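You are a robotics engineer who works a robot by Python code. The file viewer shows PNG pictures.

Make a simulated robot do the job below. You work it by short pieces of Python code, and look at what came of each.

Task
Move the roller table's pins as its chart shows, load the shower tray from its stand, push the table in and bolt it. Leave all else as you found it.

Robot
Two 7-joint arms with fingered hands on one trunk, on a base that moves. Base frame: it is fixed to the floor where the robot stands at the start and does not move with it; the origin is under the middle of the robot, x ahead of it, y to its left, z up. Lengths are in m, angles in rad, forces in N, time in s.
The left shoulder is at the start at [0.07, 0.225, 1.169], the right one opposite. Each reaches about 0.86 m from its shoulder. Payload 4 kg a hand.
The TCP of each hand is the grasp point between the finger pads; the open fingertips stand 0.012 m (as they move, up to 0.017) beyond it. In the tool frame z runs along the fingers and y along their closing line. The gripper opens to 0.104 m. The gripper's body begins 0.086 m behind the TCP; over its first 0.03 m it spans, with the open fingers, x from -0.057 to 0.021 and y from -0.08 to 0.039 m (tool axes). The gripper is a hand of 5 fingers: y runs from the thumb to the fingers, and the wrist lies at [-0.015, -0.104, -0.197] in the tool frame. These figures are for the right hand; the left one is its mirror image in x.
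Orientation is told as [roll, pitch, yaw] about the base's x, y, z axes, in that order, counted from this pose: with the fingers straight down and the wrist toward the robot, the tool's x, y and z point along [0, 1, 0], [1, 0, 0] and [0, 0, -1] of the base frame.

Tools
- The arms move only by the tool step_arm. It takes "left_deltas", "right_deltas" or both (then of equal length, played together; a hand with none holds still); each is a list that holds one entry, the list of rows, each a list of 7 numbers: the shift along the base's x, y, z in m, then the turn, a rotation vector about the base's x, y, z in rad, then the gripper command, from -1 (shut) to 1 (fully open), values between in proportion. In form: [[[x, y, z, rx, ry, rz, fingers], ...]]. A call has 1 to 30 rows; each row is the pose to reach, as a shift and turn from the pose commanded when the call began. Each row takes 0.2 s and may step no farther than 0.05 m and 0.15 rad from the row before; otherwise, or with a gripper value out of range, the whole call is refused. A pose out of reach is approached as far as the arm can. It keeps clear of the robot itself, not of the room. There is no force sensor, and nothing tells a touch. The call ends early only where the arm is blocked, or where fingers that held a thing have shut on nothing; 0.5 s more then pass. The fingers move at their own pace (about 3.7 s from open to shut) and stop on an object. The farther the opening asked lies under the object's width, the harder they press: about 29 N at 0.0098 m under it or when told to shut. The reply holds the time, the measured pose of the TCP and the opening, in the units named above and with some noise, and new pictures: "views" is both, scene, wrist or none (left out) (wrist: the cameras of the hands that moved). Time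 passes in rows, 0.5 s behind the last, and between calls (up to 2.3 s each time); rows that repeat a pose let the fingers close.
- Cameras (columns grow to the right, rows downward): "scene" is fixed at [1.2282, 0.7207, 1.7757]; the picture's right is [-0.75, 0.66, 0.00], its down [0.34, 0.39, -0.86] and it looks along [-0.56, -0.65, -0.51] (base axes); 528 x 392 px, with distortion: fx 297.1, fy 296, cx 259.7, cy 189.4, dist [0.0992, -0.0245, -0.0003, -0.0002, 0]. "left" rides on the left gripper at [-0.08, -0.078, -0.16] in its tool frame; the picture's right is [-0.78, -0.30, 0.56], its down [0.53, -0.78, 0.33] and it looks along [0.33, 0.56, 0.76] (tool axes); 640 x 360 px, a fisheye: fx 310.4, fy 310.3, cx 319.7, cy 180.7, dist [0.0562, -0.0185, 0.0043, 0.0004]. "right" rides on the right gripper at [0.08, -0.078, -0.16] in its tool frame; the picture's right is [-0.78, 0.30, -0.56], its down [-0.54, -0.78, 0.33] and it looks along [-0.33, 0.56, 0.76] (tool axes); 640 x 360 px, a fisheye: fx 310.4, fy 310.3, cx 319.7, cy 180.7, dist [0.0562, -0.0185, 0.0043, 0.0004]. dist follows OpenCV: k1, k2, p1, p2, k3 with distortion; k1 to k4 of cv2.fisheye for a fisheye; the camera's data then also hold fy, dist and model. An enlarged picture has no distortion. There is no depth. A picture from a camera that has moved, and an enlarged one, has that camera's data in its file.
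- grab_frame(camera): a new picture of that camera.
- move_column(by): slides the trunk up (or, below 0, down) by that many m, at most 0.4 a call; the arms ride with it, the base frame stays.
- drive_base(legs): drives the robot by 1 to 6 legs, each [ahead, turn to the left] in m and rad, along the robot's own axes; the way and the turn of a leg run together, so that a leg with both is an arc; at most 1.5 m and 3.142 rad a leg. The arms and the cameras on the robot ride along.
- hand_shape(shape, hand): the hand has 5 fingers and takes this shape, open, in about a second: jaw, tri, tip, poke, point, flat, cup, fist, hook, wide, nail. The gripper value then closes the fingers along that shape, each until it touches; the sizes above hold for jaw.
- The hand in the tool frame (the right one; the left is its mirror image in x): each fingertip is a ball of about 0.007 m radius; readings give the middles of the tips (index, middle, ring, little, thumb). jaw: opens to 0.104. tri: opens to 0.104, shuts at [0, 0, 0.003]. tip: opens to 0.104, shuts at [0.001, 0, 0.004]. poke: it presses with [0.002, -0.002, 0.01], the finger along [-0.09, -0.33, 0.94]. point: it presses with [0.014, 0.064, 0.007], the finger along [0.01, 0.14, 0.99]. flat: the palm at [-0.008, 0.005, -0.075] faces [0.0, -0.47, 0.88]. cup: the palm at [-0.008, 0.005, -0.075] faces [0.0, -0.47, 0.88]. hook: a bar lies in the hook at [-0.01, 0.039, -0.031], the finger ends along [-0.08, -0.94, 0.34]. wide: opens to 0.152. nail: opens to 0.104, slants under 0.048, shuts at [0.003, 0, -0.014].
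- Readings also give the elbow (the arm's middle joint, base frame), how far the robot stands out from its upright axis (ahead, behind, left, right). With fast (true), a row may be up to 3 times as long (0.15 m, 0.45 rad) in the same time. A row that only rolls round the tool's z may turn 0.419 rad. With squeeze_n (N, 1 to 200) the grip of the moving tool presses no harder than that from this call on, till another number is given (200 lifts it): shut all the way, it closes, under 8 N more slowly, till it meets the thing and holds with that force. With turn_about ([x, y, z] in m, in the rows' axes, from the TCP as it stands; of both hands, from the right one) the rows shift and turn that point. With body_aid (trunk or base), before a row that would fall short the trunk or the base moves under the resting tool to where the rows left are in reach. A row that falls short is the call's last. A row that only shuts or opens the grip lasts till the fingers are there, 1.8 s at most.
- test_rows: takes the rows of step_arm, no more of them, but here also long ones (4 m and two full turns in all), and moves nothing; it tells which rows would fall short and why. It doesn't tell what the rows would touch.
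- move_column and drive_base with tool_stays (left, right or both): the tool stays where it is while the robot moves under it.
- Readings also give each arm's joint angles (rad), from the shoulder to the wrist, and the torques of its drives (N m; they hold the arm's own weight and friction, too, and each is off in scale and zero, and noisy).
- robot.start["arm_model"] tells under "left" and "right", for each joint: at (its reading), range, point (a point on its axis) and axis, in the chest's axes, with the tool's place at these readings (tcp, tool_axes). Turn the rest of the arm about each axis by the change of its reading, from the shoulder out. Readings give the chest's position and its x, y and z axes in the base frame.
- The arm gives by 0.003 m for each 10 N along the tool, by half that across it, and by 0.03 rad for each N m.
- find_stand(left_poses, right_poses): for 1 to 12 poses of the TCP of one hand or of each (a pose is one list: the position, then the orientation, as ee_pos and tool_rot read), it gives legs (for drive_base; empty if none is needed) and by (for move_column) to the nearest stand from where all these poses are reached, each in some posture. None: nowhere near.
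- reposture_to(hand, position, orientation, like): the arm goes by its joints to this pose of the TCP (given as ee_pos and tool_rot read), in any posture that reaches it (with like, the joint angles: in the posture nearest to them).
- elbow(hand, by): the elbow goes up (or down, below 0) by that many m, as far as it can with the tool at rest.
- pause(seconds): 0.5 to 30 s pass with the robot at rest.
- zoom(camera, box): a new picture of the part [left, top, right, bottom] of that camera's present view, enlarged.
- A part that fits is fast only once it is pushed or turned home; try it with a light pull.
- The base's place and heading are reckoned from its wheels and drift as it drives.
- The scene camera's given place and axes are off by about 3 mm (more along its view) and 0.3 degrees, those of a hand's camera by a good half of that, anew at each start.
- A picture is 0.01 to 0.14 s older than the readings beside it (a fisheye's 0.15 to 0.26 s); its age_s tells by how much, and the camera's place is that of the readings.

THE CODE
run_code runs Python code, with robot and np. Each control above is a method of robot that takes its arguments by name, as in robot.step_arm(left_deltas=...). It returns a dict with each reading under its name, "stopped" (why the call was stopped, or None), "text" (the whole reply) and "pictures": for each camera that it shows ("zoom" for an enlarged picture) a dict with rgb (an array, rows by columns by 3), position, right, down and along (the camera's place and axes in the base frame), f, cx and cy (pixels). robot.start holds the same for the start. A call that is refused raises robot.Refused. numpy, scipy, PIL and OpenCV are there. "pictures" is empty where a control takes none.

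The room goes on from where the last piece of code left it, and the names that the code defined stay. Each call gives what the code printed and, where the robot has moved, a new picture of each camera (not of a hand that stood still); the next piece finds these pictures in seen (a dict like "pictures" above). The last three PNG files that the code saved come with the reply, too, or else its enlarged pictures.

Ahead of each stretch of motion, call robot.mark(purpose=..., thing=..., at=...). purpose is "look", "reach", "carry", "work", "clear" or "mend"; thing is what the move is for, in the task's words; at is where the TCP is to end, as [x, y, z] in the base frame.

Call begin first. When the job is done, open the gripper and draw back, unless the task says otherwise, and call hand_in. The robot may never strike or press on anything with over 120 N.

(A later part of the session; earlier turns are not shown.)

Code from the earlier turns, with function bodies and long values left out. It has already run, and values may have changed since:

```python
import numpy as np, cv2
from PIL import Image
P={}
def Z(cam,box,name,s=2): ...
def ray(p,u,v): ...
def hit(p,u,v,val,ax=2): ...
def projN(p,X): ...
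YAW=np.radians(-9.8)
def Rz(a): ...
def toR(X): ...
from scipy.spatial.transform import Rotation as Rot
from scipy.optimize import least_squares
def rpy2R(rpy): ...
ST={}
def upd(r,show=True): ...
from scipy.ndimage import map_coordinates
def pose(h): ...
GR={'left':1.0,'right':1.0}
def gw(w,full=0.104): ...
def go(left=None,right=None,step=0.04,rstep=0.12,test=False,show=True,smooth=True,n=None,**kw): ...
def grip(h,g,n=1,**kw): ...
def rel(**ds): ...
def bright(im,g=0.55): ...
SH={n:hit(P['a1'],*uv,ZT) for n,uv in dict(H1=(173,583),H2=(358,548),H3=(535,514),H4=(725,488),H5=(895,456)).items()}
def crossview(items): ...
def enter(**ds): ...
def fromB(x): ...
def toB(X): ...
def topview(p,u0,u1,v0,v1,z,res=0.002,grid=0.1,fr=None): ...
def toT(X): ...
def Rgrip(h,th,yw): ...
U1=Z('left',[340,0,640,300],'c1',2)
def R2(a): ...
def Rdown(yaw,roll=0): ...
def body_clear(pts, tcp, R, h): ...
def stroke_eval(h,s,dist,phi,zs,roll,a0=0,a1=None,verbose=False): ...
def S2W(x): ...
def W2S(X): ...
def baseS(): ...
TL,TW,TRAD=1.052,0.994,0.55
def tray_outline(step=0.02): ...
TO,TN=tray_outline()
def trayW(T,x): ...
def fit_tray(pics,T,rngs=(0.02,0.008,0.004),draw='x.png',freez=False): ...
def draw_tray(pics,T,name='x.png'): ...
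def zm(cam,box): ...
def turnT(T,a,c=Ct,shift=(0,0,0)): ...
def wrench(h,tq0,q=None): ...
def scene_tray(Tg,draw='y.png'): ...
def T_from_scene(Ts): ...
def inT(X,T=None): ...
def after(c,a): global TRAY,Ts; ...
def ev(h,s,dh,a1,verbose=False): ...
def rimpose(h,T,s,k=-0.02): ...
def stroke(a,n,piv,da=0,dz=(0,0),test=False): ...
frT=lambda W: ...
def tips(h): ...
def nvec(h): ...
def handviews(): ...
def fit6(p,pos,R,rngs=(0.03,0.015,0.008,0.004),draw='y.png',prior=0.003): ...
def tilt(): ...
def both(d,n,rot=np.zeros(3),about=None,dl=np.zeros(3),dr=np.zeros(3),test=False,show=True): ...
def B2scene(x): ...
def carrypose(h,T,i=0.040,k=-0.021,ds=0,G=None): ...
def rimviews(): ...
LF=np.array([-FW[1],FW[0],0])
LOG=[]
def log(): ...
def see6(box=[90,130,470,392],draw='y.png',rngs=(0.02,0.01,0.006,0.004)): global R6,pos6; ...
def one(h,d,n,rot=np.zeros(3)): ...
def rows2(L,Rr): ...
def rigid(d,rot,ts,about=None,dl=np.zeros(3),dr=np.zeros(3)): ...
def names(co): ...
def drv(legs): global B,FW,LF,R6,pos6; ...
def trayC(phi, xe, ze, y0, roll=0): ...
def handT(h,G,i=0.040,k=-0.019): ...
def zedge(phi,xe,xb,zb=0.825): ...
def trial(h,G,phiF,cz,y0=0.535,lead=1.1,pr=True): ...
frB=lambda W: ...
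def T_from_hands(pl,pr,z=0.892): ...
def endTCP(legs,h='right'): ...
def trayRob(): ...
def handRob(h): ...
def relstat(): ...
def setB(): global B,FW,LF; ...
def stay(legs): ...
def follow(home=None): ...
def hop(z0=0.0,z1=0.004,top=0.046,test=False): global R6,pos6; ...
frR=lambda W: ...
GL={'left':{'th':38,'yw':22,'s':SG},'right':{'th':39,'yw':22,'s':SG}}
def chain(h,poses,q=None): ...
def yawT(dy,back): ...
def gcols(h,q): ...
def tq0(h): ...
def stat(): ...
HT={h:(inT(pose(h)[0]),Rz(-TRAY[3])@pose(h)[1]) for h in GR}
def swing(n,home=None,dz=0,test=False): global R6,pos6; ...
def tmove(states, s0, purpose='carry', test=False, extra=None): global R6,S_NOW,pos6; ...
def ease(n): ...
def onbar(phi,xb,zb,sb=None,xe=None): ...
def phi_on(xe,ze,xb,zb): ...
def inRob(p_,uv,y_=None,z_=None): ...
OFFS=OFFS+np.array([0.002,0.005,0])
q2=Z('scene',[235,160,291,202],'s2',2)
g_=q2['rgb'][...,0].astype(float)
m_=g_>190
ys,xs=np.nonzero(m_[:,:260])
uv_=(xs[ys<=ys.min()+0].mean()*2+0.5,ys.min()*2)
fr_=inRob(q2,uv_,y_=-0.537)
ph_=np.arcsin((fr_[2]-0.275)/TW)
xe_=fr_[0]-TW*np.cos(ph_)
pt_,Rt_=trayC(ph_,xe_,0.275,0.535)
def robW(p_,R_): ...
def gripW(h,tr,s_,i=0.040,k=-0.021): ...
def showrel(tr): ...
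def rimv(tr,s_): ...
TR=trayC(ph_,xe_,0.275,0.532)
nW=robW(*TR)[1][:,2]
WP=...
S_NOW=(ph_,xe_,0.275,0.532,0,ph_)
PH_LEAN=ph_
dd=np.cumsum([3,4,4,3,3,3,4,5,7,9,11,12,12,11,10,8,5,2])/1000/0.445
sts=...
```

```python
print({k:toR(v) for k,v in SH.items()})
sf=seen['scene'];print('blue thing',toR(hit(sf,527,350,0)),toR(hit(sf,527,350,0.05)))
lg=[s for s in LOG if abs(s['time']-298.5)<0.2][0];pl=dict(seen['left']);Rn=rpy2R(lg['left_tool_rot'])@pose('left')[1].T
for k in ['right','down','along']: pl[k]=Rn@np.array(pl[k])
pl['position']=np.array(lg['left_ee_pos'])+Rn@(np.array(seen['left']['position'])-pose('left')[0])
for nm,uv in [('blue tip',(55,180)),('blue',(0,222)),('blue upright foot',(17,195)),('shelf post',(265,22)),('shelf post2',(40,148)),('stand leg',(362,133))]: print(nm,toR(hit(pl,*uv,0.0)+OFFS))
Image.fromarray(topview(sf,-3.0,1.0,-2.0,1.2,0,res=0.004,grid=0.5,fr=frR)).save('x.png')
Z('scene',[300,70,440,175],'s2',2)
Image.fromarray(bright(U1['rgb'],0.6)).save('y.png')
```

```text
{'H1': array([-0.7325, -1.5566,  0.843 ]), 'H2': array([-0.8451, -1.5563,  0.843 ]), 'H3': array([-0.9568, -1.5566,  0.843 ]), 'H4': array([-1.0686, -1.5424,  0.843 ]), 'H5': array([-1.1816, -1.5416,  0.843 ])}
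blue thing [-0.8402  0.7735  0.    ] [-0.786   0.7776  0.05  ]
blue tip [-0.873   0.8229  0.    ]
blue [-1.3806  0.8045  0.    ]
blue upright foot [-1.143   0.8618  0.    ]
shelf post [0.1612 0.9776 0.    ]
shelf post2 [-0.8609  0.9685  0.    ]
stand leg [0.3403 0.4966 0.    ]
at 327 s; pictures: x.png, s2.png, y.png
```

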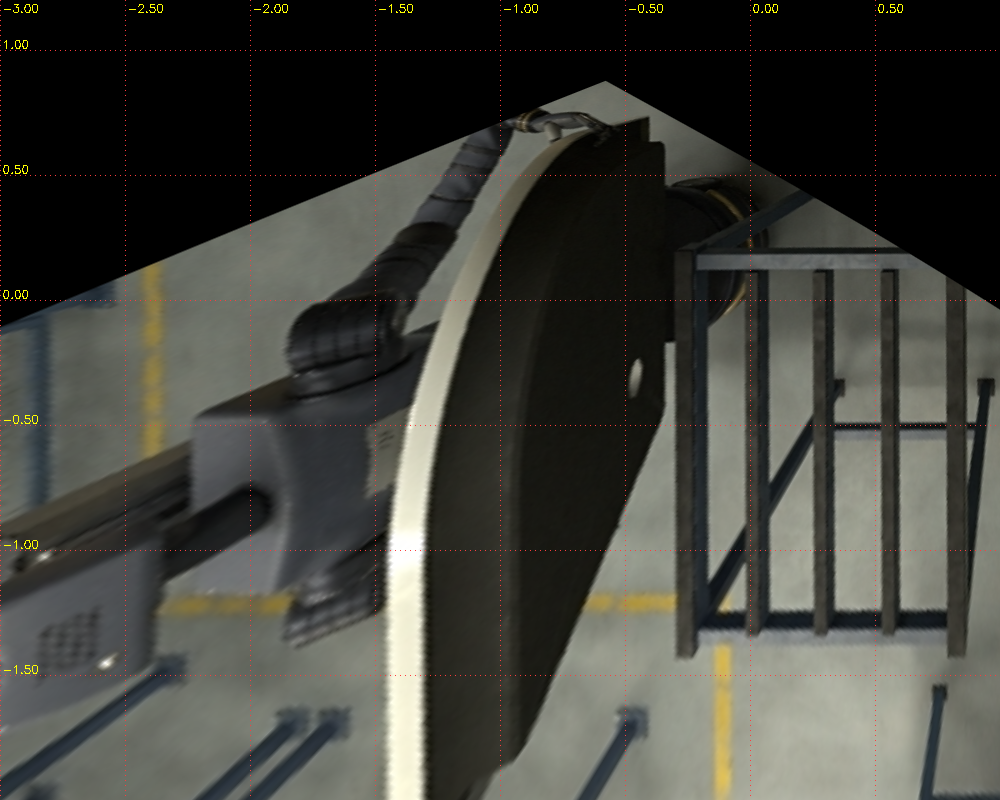

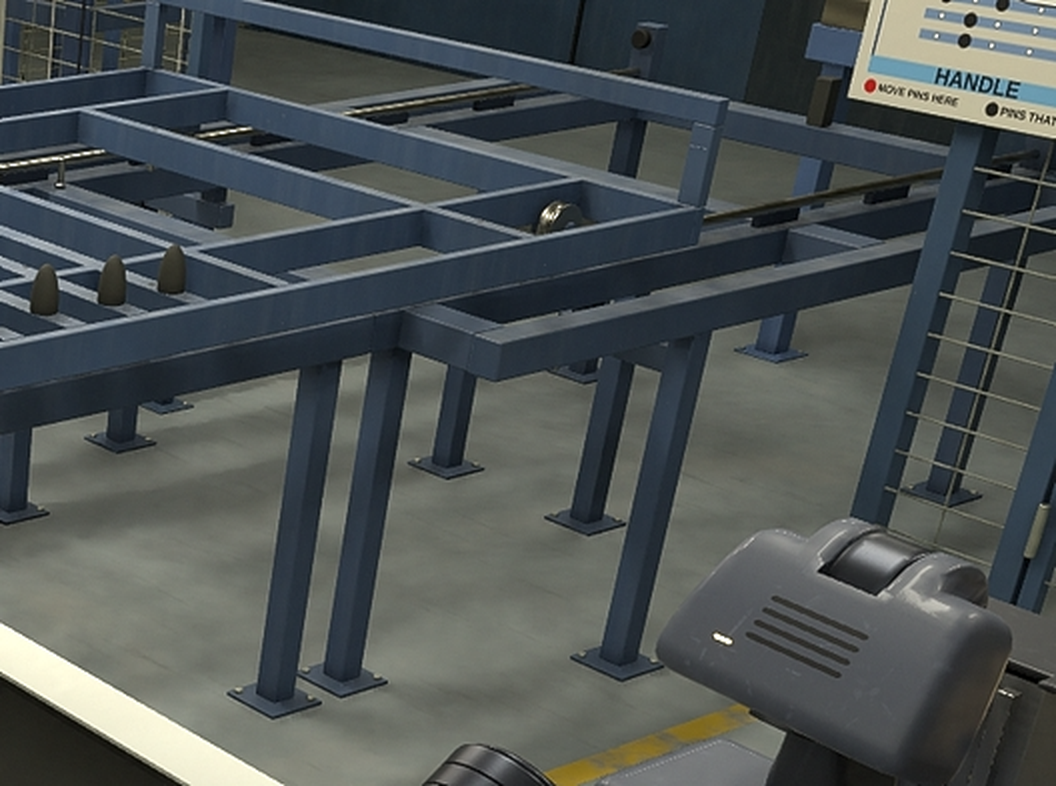

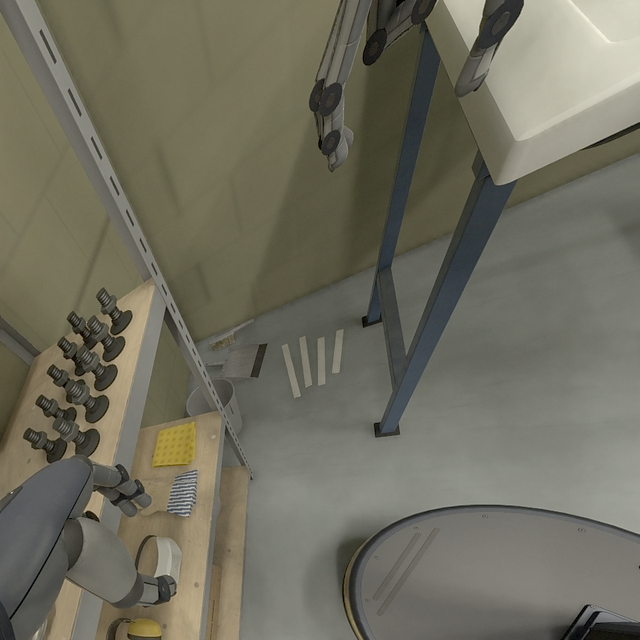

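```python
H3s=toR(SH['H3']);H3s[2]=0
q_=P['s2']
for nm,uv,z_ in [('leg l',(256,695),0.008),('leg near',(281,703),0.008),('leg r',(294,697),0.008),('plate near',(272,717),0.008),('outer beam',(497,349),0.70),('outer beam root',(402,311),0.70),('table edge',(150,325),0.843),('table edge',(690,210),0.843),('bar2 near',(512,235),0.843),('bar2 far',(80,113),0.843),('bar1',(272,290),0.843),('stiffener',(300,235),0.843),('stiffener',(500,198),0.843),('stiff far',(150,102),0.843)]: print(nm,toR(hit(q_,*uv,z_))-H3s)
legs=[[-0.30,0],[0,-1.57]]
robot.mark(purpose="carry",thing="shower tray",at=endTCP(legs))
drv(legs);handviews();q_=Z('scene',[280,100,528,340],'s1',2)
```

```text
leg l [-0.676  -0.1458  0.008 ]
leg near [-0.6915 -0.0982  0.008 ]
leg r [-0.7287 -0.1043  0.008 ]
plate near [-0.6385 -0.0647  0.008 ]
outer beam [-0.7963  0.1469  0.7   ]
outer beam root [-0.8211 -0.0781  0.7   ]
table edge [-0.0876  0.1269  0.843 ]
table edge [-1.271  0.095  0.843]
bar2 near [-0.8975  0.053   0.843 ]
bar2 far [-0.8847 -1.0085  0.843 ]
bar1 [-0.3555  0.086   0.843 ]
stiffener [-0.6097 -0.1214  0.843 ]
stiffener [-1.065  -0.1232  0.843 ]
stiff far [-1.0669 -1.0161  0.843 ]
t 333.3 stopped None base [-0.4417, 0.3442, -1.769] chest [-0.4431, 0.3358, 1.0073]
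left [-0.0012, 0.1025, 0.6637] [-1.71, 0.317, -1.125] w 0.0454 elbow [-0.1417, 0.4182, 0.7568] q [-0.712, 0.113, 1.169, 1.438, 2.225, -1.527, 0.059] tq [-10.56, 0.4, 9.51, 4.41, 3.42, -5.48, -0.17]
right [-0.9594, 0.2982, 0.6645] [1.702, 0.311, -2.435] w 0.0329 elbow [-0.6972, 0.5111, 0.7385] q [-0.609, 0.122, 1.29, 1.396, 2.112, -1.616, 0.115] tq [-14.02, 4.91, 8.53, 6.69, 5.42, -5.03, 0.02]
tilt (0.0065, 0.0007) col [-0.502, 0.438] hands in chest [array([ 0.1407,  0.4799, -0.343 ]), array([ 0.1441, -0.4981, -0.3415])]
wrench [array([-23. ,  -6.6,  12.7,   0.6,   0.2,  -0.4]), array([-26.4,  17.8,  17.2,   0.1,  -1. ,  -2.5])]
dt 5.9 moved 0.2944 turn -1.619
[]
[0.0478, 0.0185, 0.0248, 0.0587, -0.0246]
[0.0317, 0.0137, 0.0201, 0.0557, -0.0271]
at 333 s; pictures: scene, right, left, x.png, s1.png
```

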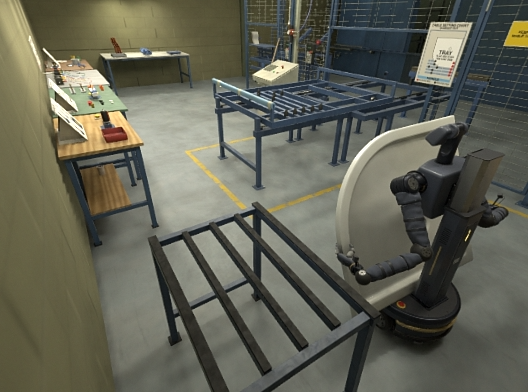

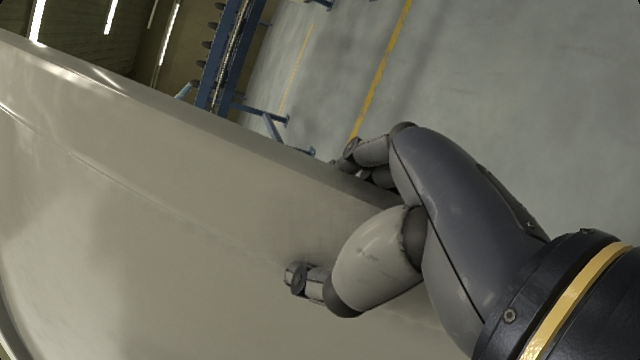

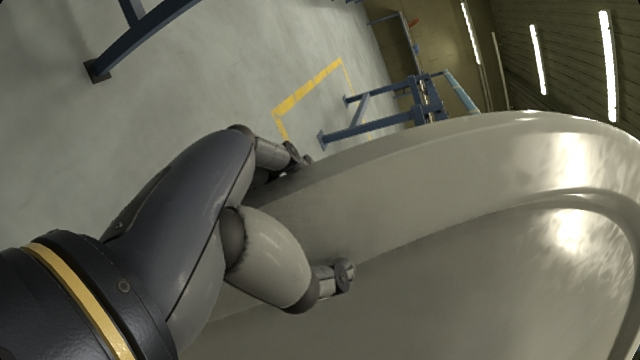

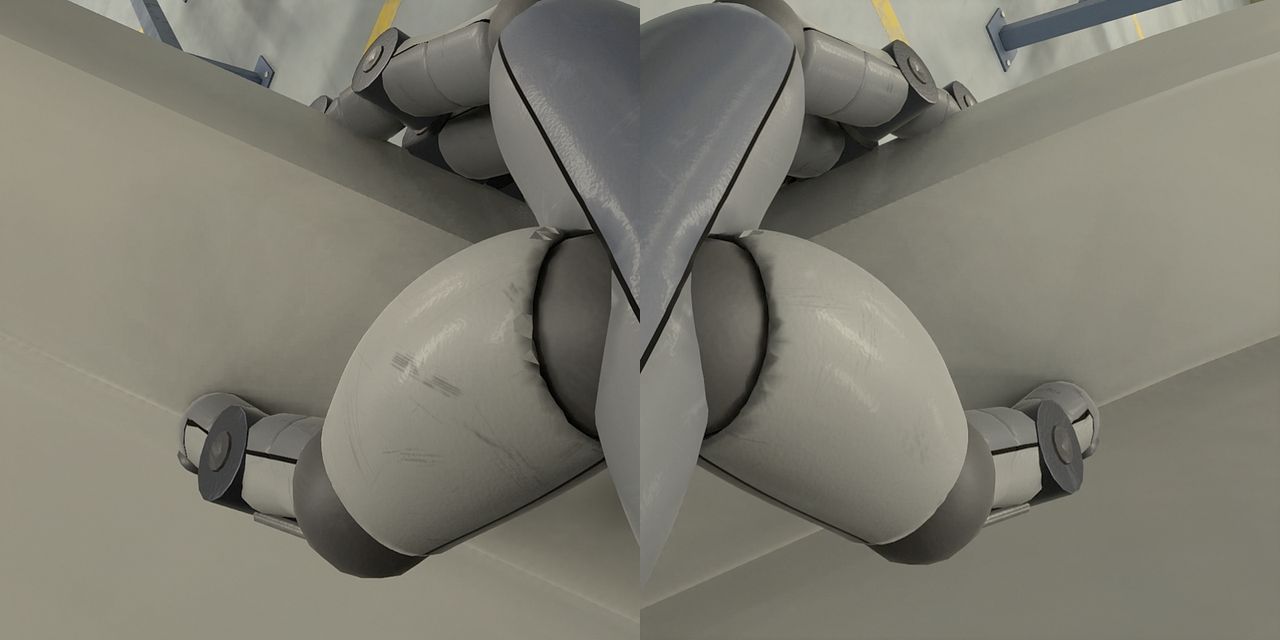

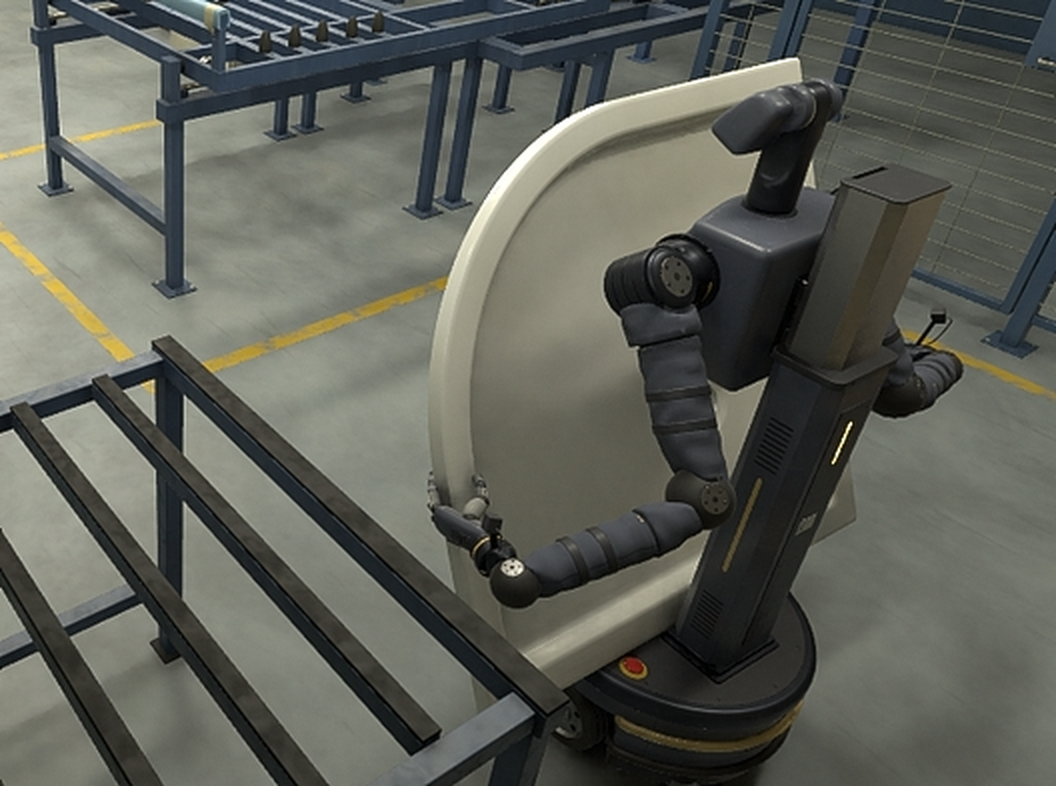

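```python
def locate(trR,guess,box,draw='y.png',rngs=(0.05,0.03,0.015,0.008,0.004)):
    # robot's true pose (room frame u,v,heading) from the tray outline, the tray's pose in the robot frame being trR
    p=zm('scene',box);g=np.array(guess,float);Xr=TO@trR[1].T+trR[0];Nr=TN@trR[1].T
    W_=lambda g,X:(X@Rz(g[2]).T+[g[0],g[1],0])@Rz(YAW).T
    im=cv2.GaussianBlur(p['rgb'][...,0].astype(np.float32),(0,0),0.7)
    for rng in rngs:
        uv=projN(p,W_(g,Xr));tg=projN(p,W_(g,Xr+0.01*np.cross(Nr,trR[1][:,2])))-uv;tg/=np.linalg.norm(tg,axis=1)[:,None];nn=np.c_[tg[:,1],-tg[:,0]]
        nn*=np.sign(((projN(p,W_(g,Xr+0.01*Nr))-uv)*nn).sum(1))[:,None]
        back=((W_(g,Xr)-p['position'])*(Nr@Rz(g[2]+YAW).T)).sum(1)<0
        Xs=Xr-np.outer(np.where(back,0.033,0.003),trR[1][:,2]);uv=projN(p,W_(g,Xs))
        px=rng*p['f']/np.linalg.norm(W_(g,Xr).mean(0)-p['position']);o=np.linspace(-1,1,41)*max(px,2.5);Q=uv[:,None]+o[None,:,None]*nn[:,None]
        v=map_coordinates(im,[Q[...,1],Q[...,0]],order=3,mode='nearest');gr=-np.gradient(v,axis=1);k=gr.argmax(1);ok=(k>1)&(k<39)&(v[:,:6].mean(1)-v[:,-6:].mean(1)>10)
        E=Q[np.arange(len(k)),k][ok]
        r=least_squares(lambda x:np.r_[((projN(p,W_(x,Xs[ok]))-E)*nn[ok]).sum(1),5*(x-guess)],g,loss='cauchy',f_scale=max(px/5,0.4),x_scale=1e-3);g=r.x
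    im=p['rgb'].copy()
    for (u,v),o_ in zip(projN(p,W_(g,Xs)),ok): cv2.circle(im,(int(u*16),int(v*16)),12,(255,0,0) if o_ else (0,0,255),-1,cv2.LINE_AA,4)
    Image.fromarray(im).resize((1056,786),Image.LANCZOS).save(draw);print('robot',g,'n',ok.sum(),'res px',np.median(abs(r.fun)).round(2));return g
TRC=trayC(S_NOW[0]-0.055,-0.0605,0.269,0.532)
G_=locate(TRC,[-0.452,0.249,-1.6165],[290,100,528,330])
def adv(g,legs):
    x_,y_,a_=g
    for d_,t_ in legs:
        ch_=d_*np.sinc(t_/2/np.pi);x_+=ch_*np.cos(a_+t_/2);y_+=ch_*np.sin(a_+t_/2);a_+=t_
    return np.array([x_,y_,a_])
print(adv(G_,[[0.25,-0.914],[0.82,0],[0.3,0.96]])-np.r_[H3s[:2],-np.pi/2])
```

```text
robot [-0.4611  0.24   -1.5864] n 91 res px 0.49
[-0.3967  0.8312  0.0304]
at 333 s; pictures: y.png
```

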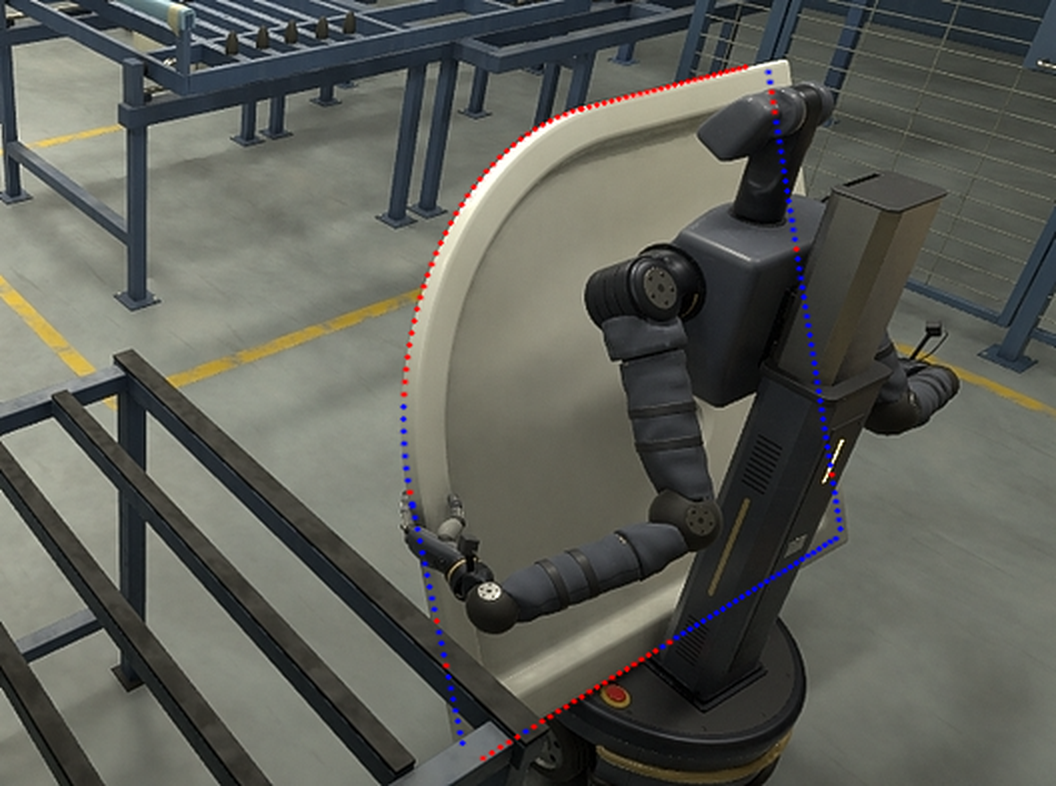

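```python
G_=np.array([-0.455,0.245,-1.61]);b0_=np.array(ST['robot x, y, heading'])
def Gnow(G0,b0):
    b1=np.array(ST['robot x, y, heading']);d=Rz(G0[2]-b0[2])@np.r_[(b1-b0)[:2],0];return np.array([G0[0]+d[0],G0[1]+d[1],G0[2]+(b1[2]-b0[2]+np.pi)%(2*np.pi)-np.pi])
legs=[[0.25,-0.915],[0.78,0]]
robot.mark(purpose="carry",thing="shower tray",at=endTCP(legs))
drv(legs);G1=Gnow(G_,b0_);print(G1,G1[:2]-H3s[:2])
locate(TRC,G1,[270,70,450,260])
```

```text
t 339.9 stopped None base [-1.3021, -0.1893, -2.697] chest [-1.3068, -0.191, 1.0056]
left [-1.2299, -0.6888, 0.6607] [-1.73, 0.318, -2.093] w 0.0438 elbow [-1.0569, -0.3953, 0.7555] q [-0.691, 0.15, 1.15, 1.395, 2.227, -1.557, 0.056] tq [-9.8, 0.97, 9.54, 5.59, 4.0, -5.76, -0.24]
right [-1.6529, 0.194, 0.6591] [1.713, 0.304, 2.985] w 0.0316 elbow [-1.3353, 0.1243, 0.7364] q [-0.588, 0.164, 1.262, 1.344, 2.11, -1.653, 0.094] tq [-14.11, 6.32, 8.73, 6.95, 5.75, -5.31, -0.06]
tilt (0.0063, 0.0003) col [-0.502, 0.438] hands in chest [array([ 0.1463,  0.4825, -0.3442]), array([ 0.1496, -0.4963, -0.3454])]
wrench [array([-21.9,  -8.3,  15.8,   0.8,   0.2,  -0. ]), array([-27.4,  16.6,  19.1,   0. ,  -1. ,  -2.5])]
dt 6.6 moved 1.0124 turn -0.928
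[]
[0.0478, 0.017, 0.0268, 0.0567, -0.0201]
[0.0326, 0.0128, 0.0179, 0.0533, -0.023]
[-1.2201 -0.418  -2.538 ] [-0.2632  1.1386]
robot [-1.2005 -0.425  -2.522 ] n 126 res px 0.29
at 340 s; pictures: scene, right, left, y.png
```

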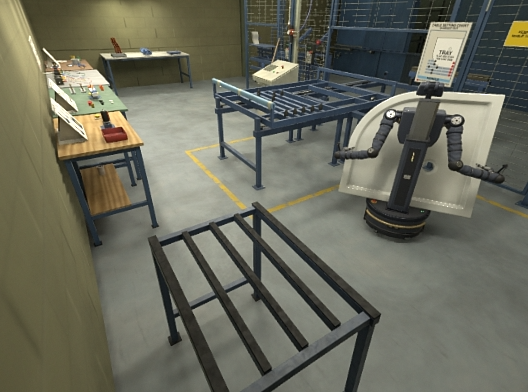

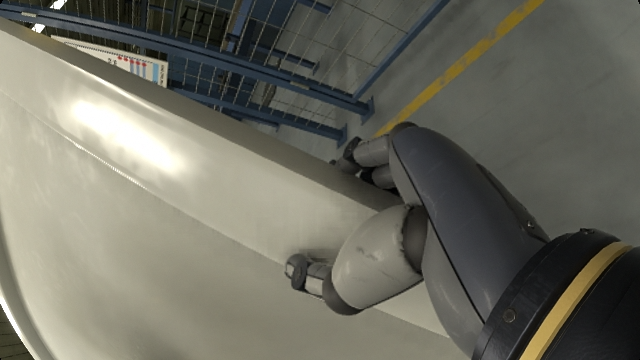

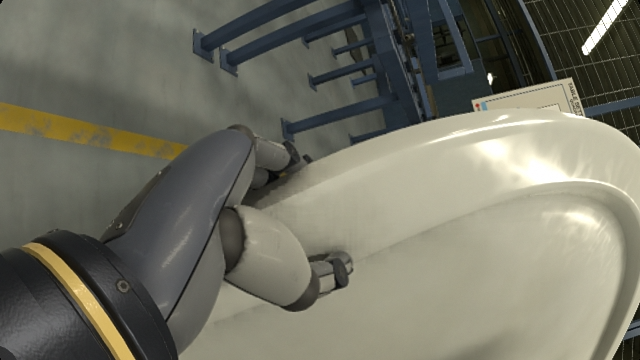

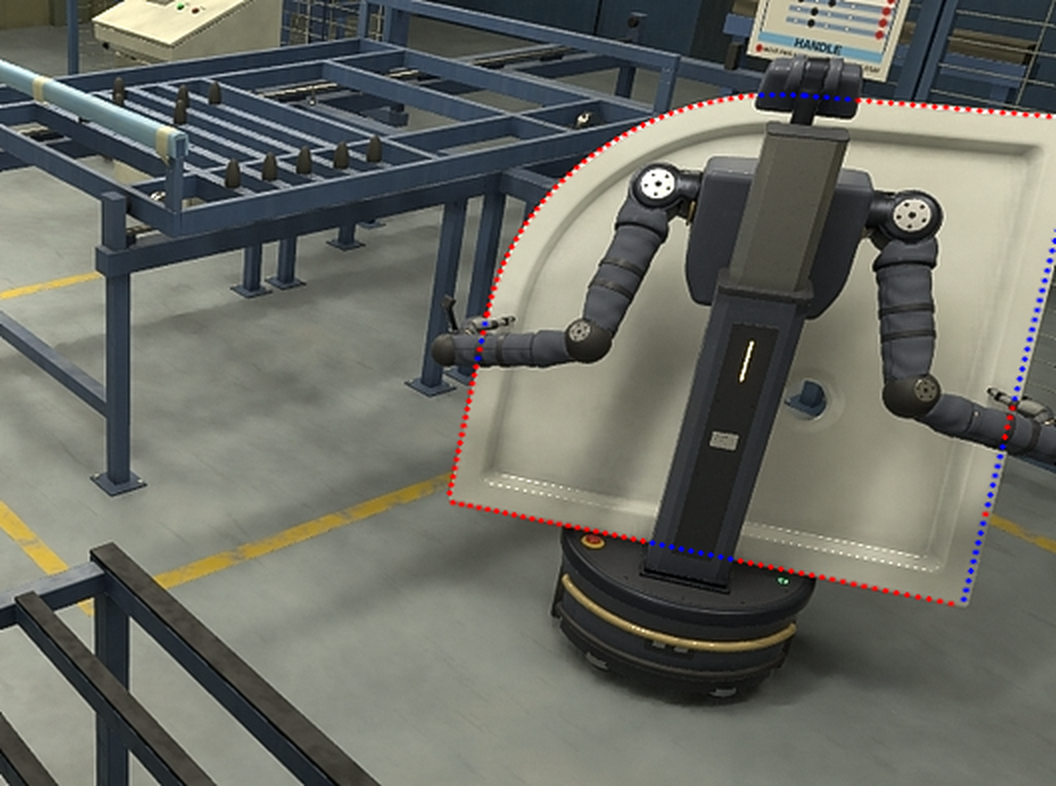

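```python
def toRob(X): b_=ST['robot x, y, heading'];return Rz(-b_[2])@(np.array(X)-np.r_[b_[:2],0])
lg_=toRob(hit(seen['left'],203,45,0.008));print('leg in robot',lg_,'robot in table',np.array([-0.703,-0.125,0])-Rz(-2.53)@lg_)
legs=[[0.385,0.945]]
robot.mark(purpose="carry",thing="shower tray",at=endTCP(legs))
G_=np.array([-1.21,-0.423,-2.53]);b0_=np.array(ST['robot x, y, heading'])
drv(legs);G1=Gnow(G_,b0_);print(G1,G1[:2]-H3s[:2])
G2=locate(TRC,G1,[280,70,480,240])
a_=Z('right',[120,0,380,170],'r1',2);b2_=Z('left',[200,0,480,170],'l1',2)
```

```text
leg in robot [1.1091 0.7672 0.008 ] robot in table [-0.2354  1.14   -0.008 ]
t 343.3 stopped None base [-1.5289, -0.4877, -1.745] chest [-1.529, -0.4917, 1.0062]
left [-1.0787, -0.7257, 0.6571] [-1.748, 0.319, -1.184] w 0.0428 elbow [-1.2098, -0.4172, 0.7488] q [-0.67, 0.182, 1.129, 1.353, 2.227, -1.585, 0.052] tq [-9.75, 1.83, 10.55, 5.77, 4.46, -5.89, -0.26]
right [-2.0451, -0.5564, 0.656] [1.727, 0.304, -2.297] w 0.0308 elbow [-1.8148, -0.3379, 0.7312] q [-0.571, 0.204, 1.236, 1.295, 2.107, -1.682, 0.084] tq [-13.47, 7.76, 8.15, 6.8, 5.63, -5.85, -0.23]
tilt (0.0068, 0.0002) col [-0.502, 0.438] hands in chest [array([ 0.1539,  0.4842, -0.3482]), array([ 0.1564, -0.4969, -0.349 ])]
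wrench [array([-23.5,  -6.6,  18.1,   0.9,   0.1,   0. ]), array([-27.4,  15.3,  18.5,   0. ,  -1.2,  -2. ])]
dt 3.4 moved 0.3748 turn 0.952
[]
[0.049, 0.0181, 0.0268, 0.0567, -0.0152]
[0.0326, 0.0128, 0.0158, 0.0525, -0.0193]
[-1.384  -0.7549 -1.578 ] [-0.4272  0.8017]
robot [-1.3497 -0.749  -1.5757] n 108 res px 0.27
at 343 s; pictures: scene, right, left, y.png, r1.png, l1.png
```

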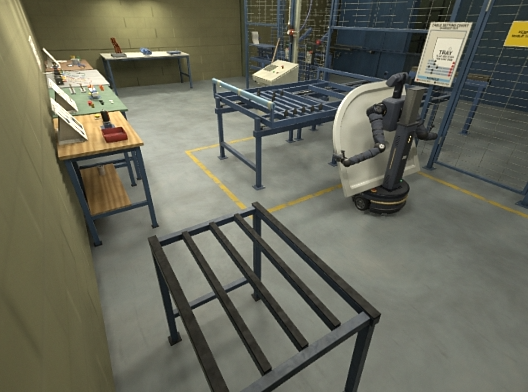

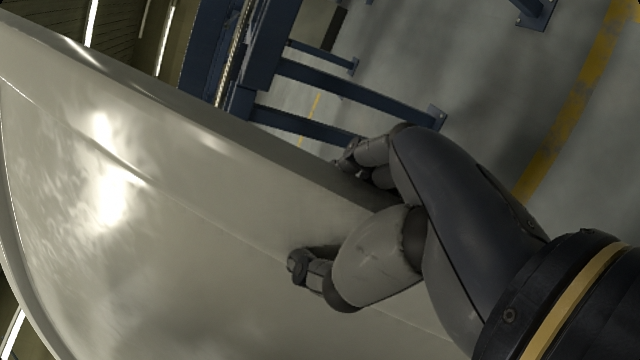

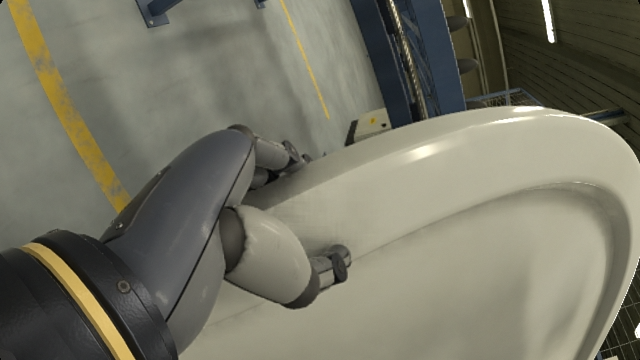

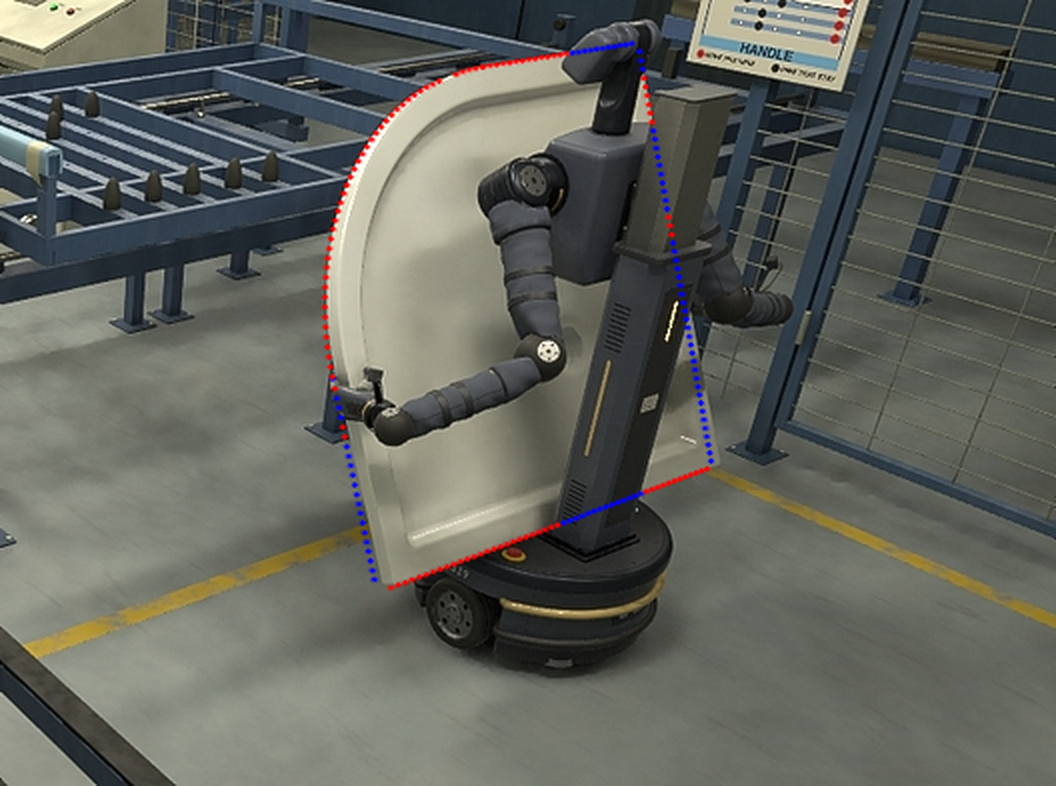

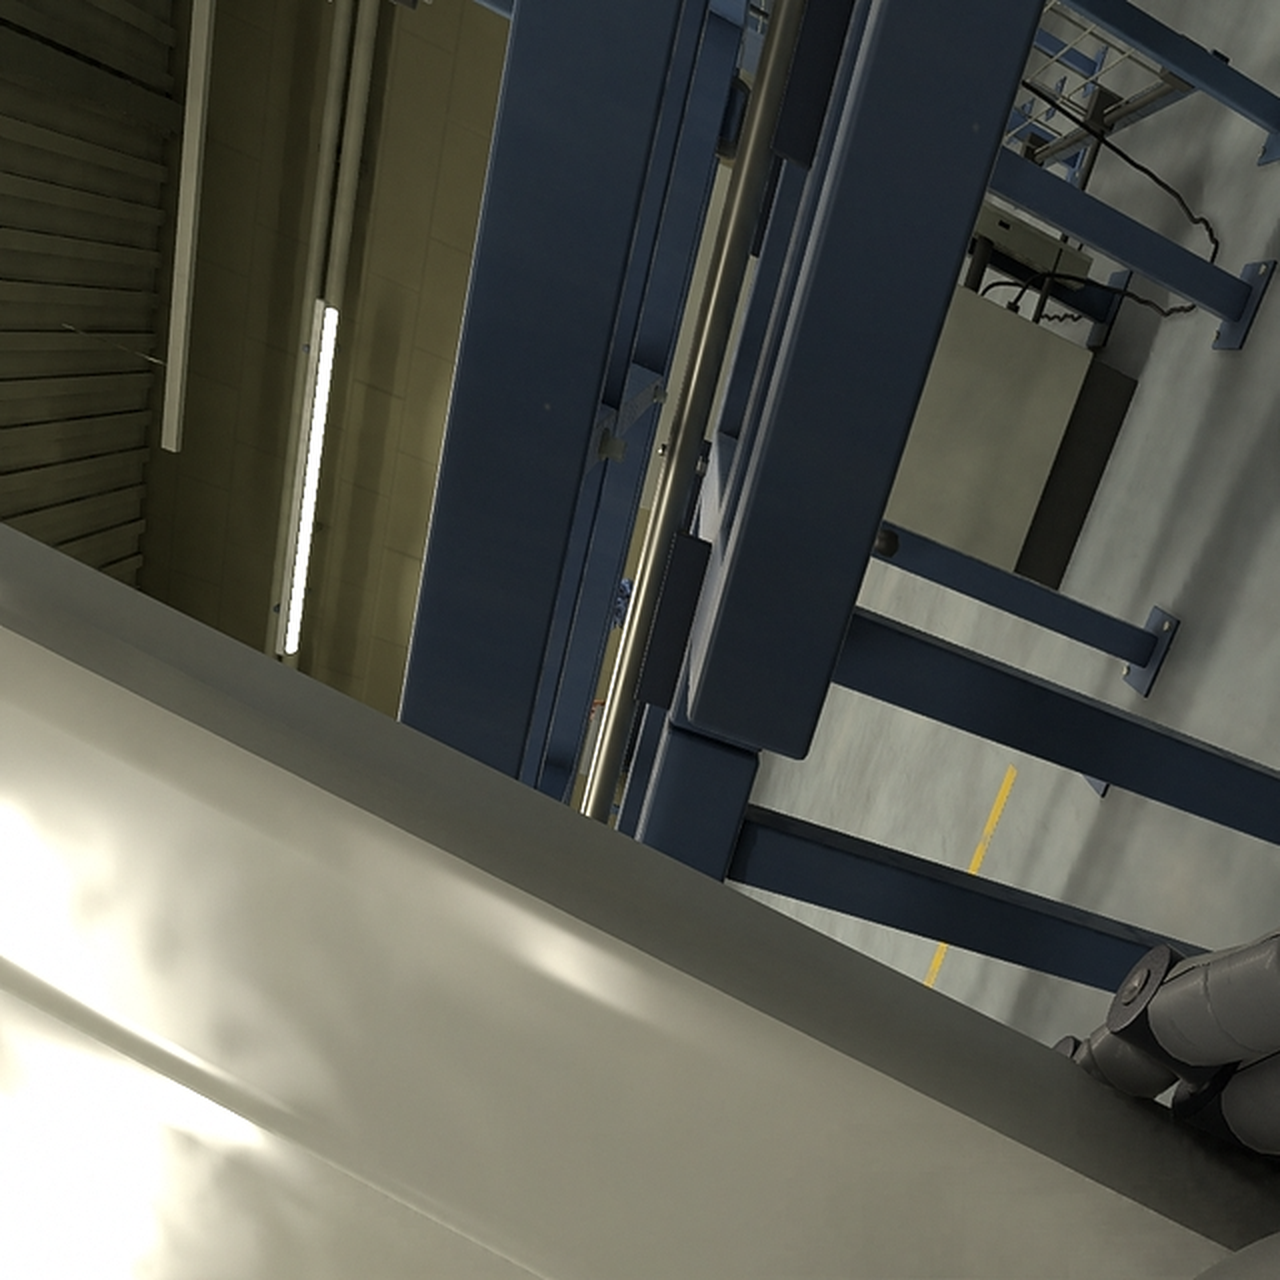

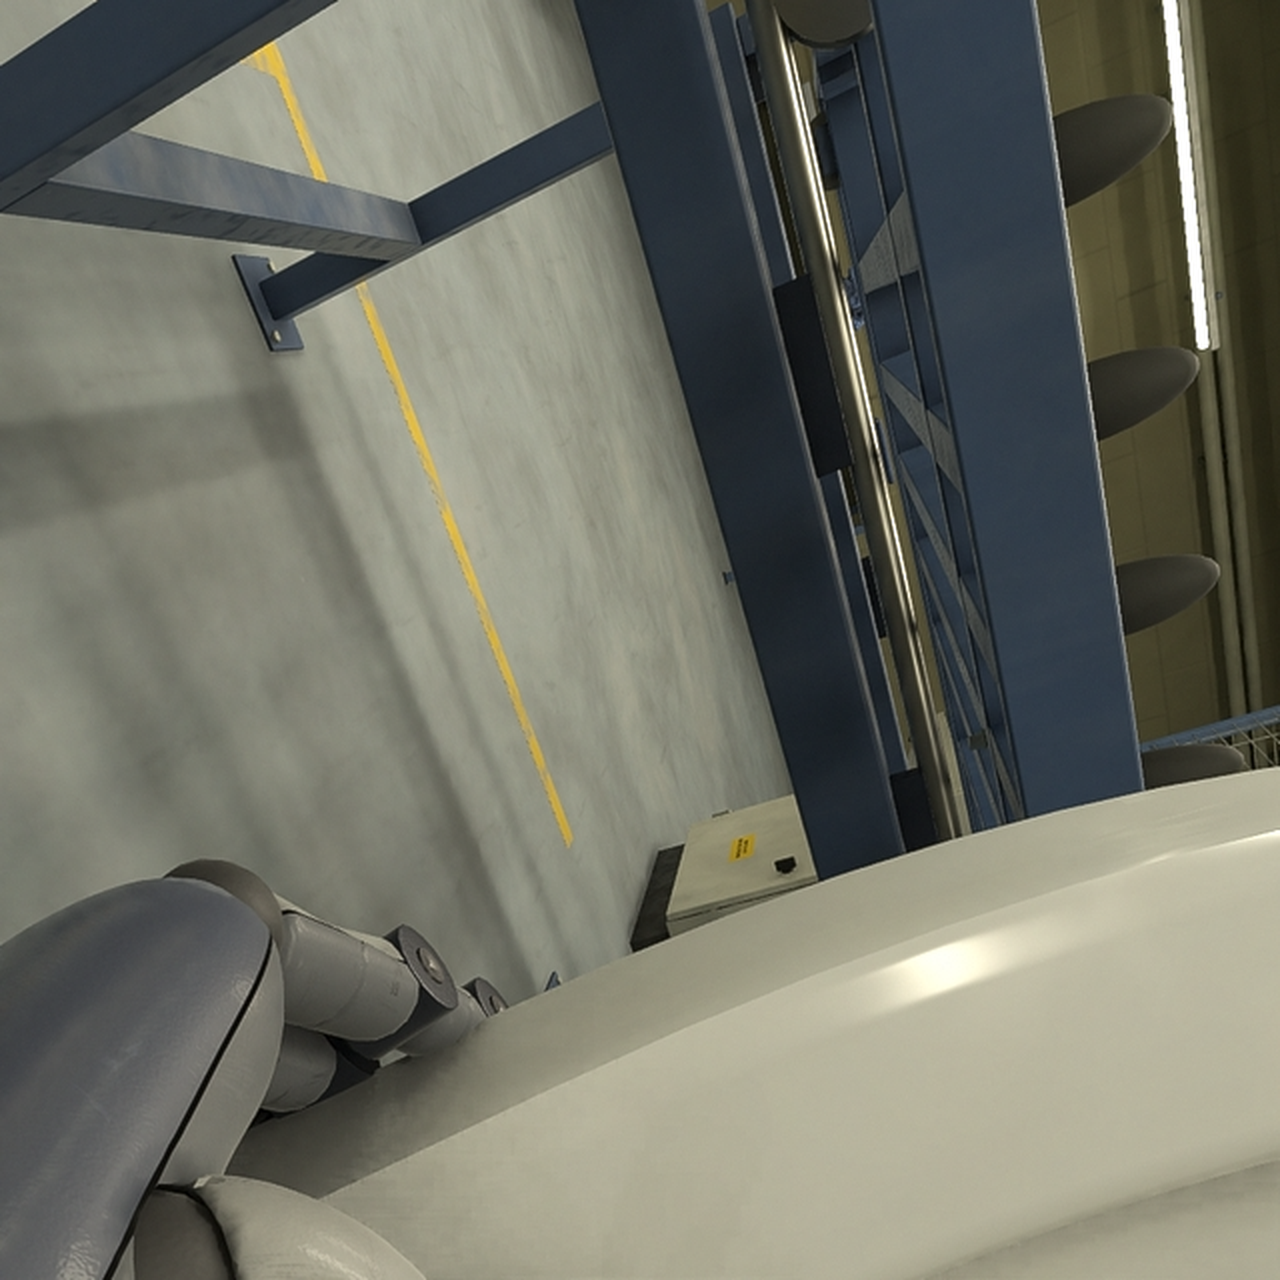

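```python
def rayRob(p_,uv):
    o_,d_=ray(p_,*uv);return toRob(o_),Rz(-ST['robot x, y, heading'][2])@d_
def resect(pts,lines,g0):
    def f(g):
        r=[];Q=Rz(g[2])
        for p_,uv,X in pts:
            o_,d_=rayRob(p_,uv);v=np.array(X)-(Q@o_+[g[0],g[1],0]);r+=list(np.cross(v/np.linalg.norm(v),Q@d_))
        for p_,uv,X,e in lines:
            o_,d_=rayRob(p_,uv);n=np.cross(np.array(X)-(Q@o_+[g[0],g[1],0]),e);r.append(n@(Q@d_)/np.linalg.norm(n))
        return np.array(r)
    r=least_squares(f,g0);print('a,b,dheading',r.x+[0,0,np.pi/2],'res',np.abs(r.fun).max());return r.x
l1,r1=P['l1'],P['r1'];E0=([0,0.097,0.843],[1,0,0])
GT=resect([(l1,(1171,113),[0.225,0,0.912]),(l1,(1199,364),[0.111,0,0.912]),(l1,(1220,572),[0,0,0.912])],[(l1,(1036,0),*E0),(l1,(1142,780),*E0),(r1,(512,20),*E0),(r1,(398,718),*E0),(r1,(900,925),[-0.678,-0.10,0],[0,0,1])],[-0.4,0.8,-np.pi/2]);BT=np.array(ST['robot x, y, heading'])
def rayT(p_,uv,g=None):
    g=GT if g is None else g;o_,d_=rayRob(p_,uv);return Rz(g[2])@o_+[g[0],g[1],0],Rz(g[2])@d_
def onb(p_,uv,b_): o_,d_=rayT(p_,uv);return o_+d_*(b_-o_[1])/d_[1]
print('leg edge',onb(r1,(900,925),-0.10),'outer beam corner',onb(r1,(690,720),0.147),onb(r1,(805,760),0.147))
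print('knob ray',[onb(r1,(885,544),b_) for b_ in (-0.3,-0.6,-0.8,-1.0)],'rod top',[onb(r1,(662,450),b_) for b_ in (-0.3,-0.6,-0.8,-1.0)])
KN=[rayT(r1,(885,544))];RODR=[rayT(r1,(662,450))]
```

```text
a,b,dheading [-0.37    0.8581 -0.0394] res 0.012231121120755268
leg edge [-0.6646 -0.1     0.4715] outer beam corner [-0.8248  0.147   0.6898] [-0.8242  0.147   0.6238]
knob ray [array([-0.9258, -0.3   ,  0.5472]), array([-0.9116, -0.6   ,  0.4998]), array([-0.9022, -0.8   ,  0.4682]), array([-0.8927, -1.    ,  0.4367])] rod top [array([-0.9265, -0.3   ,  0.7389]), array([-0.9125, -0.6   ,  0.7411]), array([-0.9032, -0.8   ,  0.7425]), array([-0.8938, -1.    ,  0.7439])]
at 343 s; pictures: none, as the robot has not moved
```

```python
upd(robot.pause(seconds=0.5));log();stat()
a_=Z('right',[120,0,380,170],'r1',2);b2_=Z('left',[200,0,480,170],'l1',2)
```

```text
t 343.8 stopped None base [-1.5289, -0.4878, -1.745] chest [-1.5292, -0.4947, 1.0061]
left [-1.0801, -0.7357, 0.6504] [-1.774, 0.331, -1.22] w 0.0422 elbow [-1.2003, -0.4271, 0.746] q [-0.646, 0.211, 1.105, 1.312, 2.225, -1.604, 0.054] tq [-10.26, 2.55, 10.98, 5.52, 5.05, -7.67, -0.29]
right [-2.0478, -0.5665, 0.6501] [1.736, 0.314, -2.253] w 0.0303 elbow [-1.828, -0.3398, 0.7314] q [-0.548, 0.239, 1.208, 1.248, 2.1, -1.707, 0.072] tq [-13.92, 10.05, 8.64, 6.57, 6.06, -6.72, -0.37]
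tilt (0.0101, 0.0) col [-0.502, 0.438] hands in chest [array([ 0.1625,  0.4843, -0.3541]), array([ 0.1648, -0.4981, -0.3543])]
wrench [array([-29.3,  -6. ,  20.2,   0.7,  -0.4,  -0.7]), array([-31. ,  11.9,  20.1,   0.1,  -1.5,  -1.3])]
at 344 s; pictures: scene, right, left, r1.png, l1.png
```

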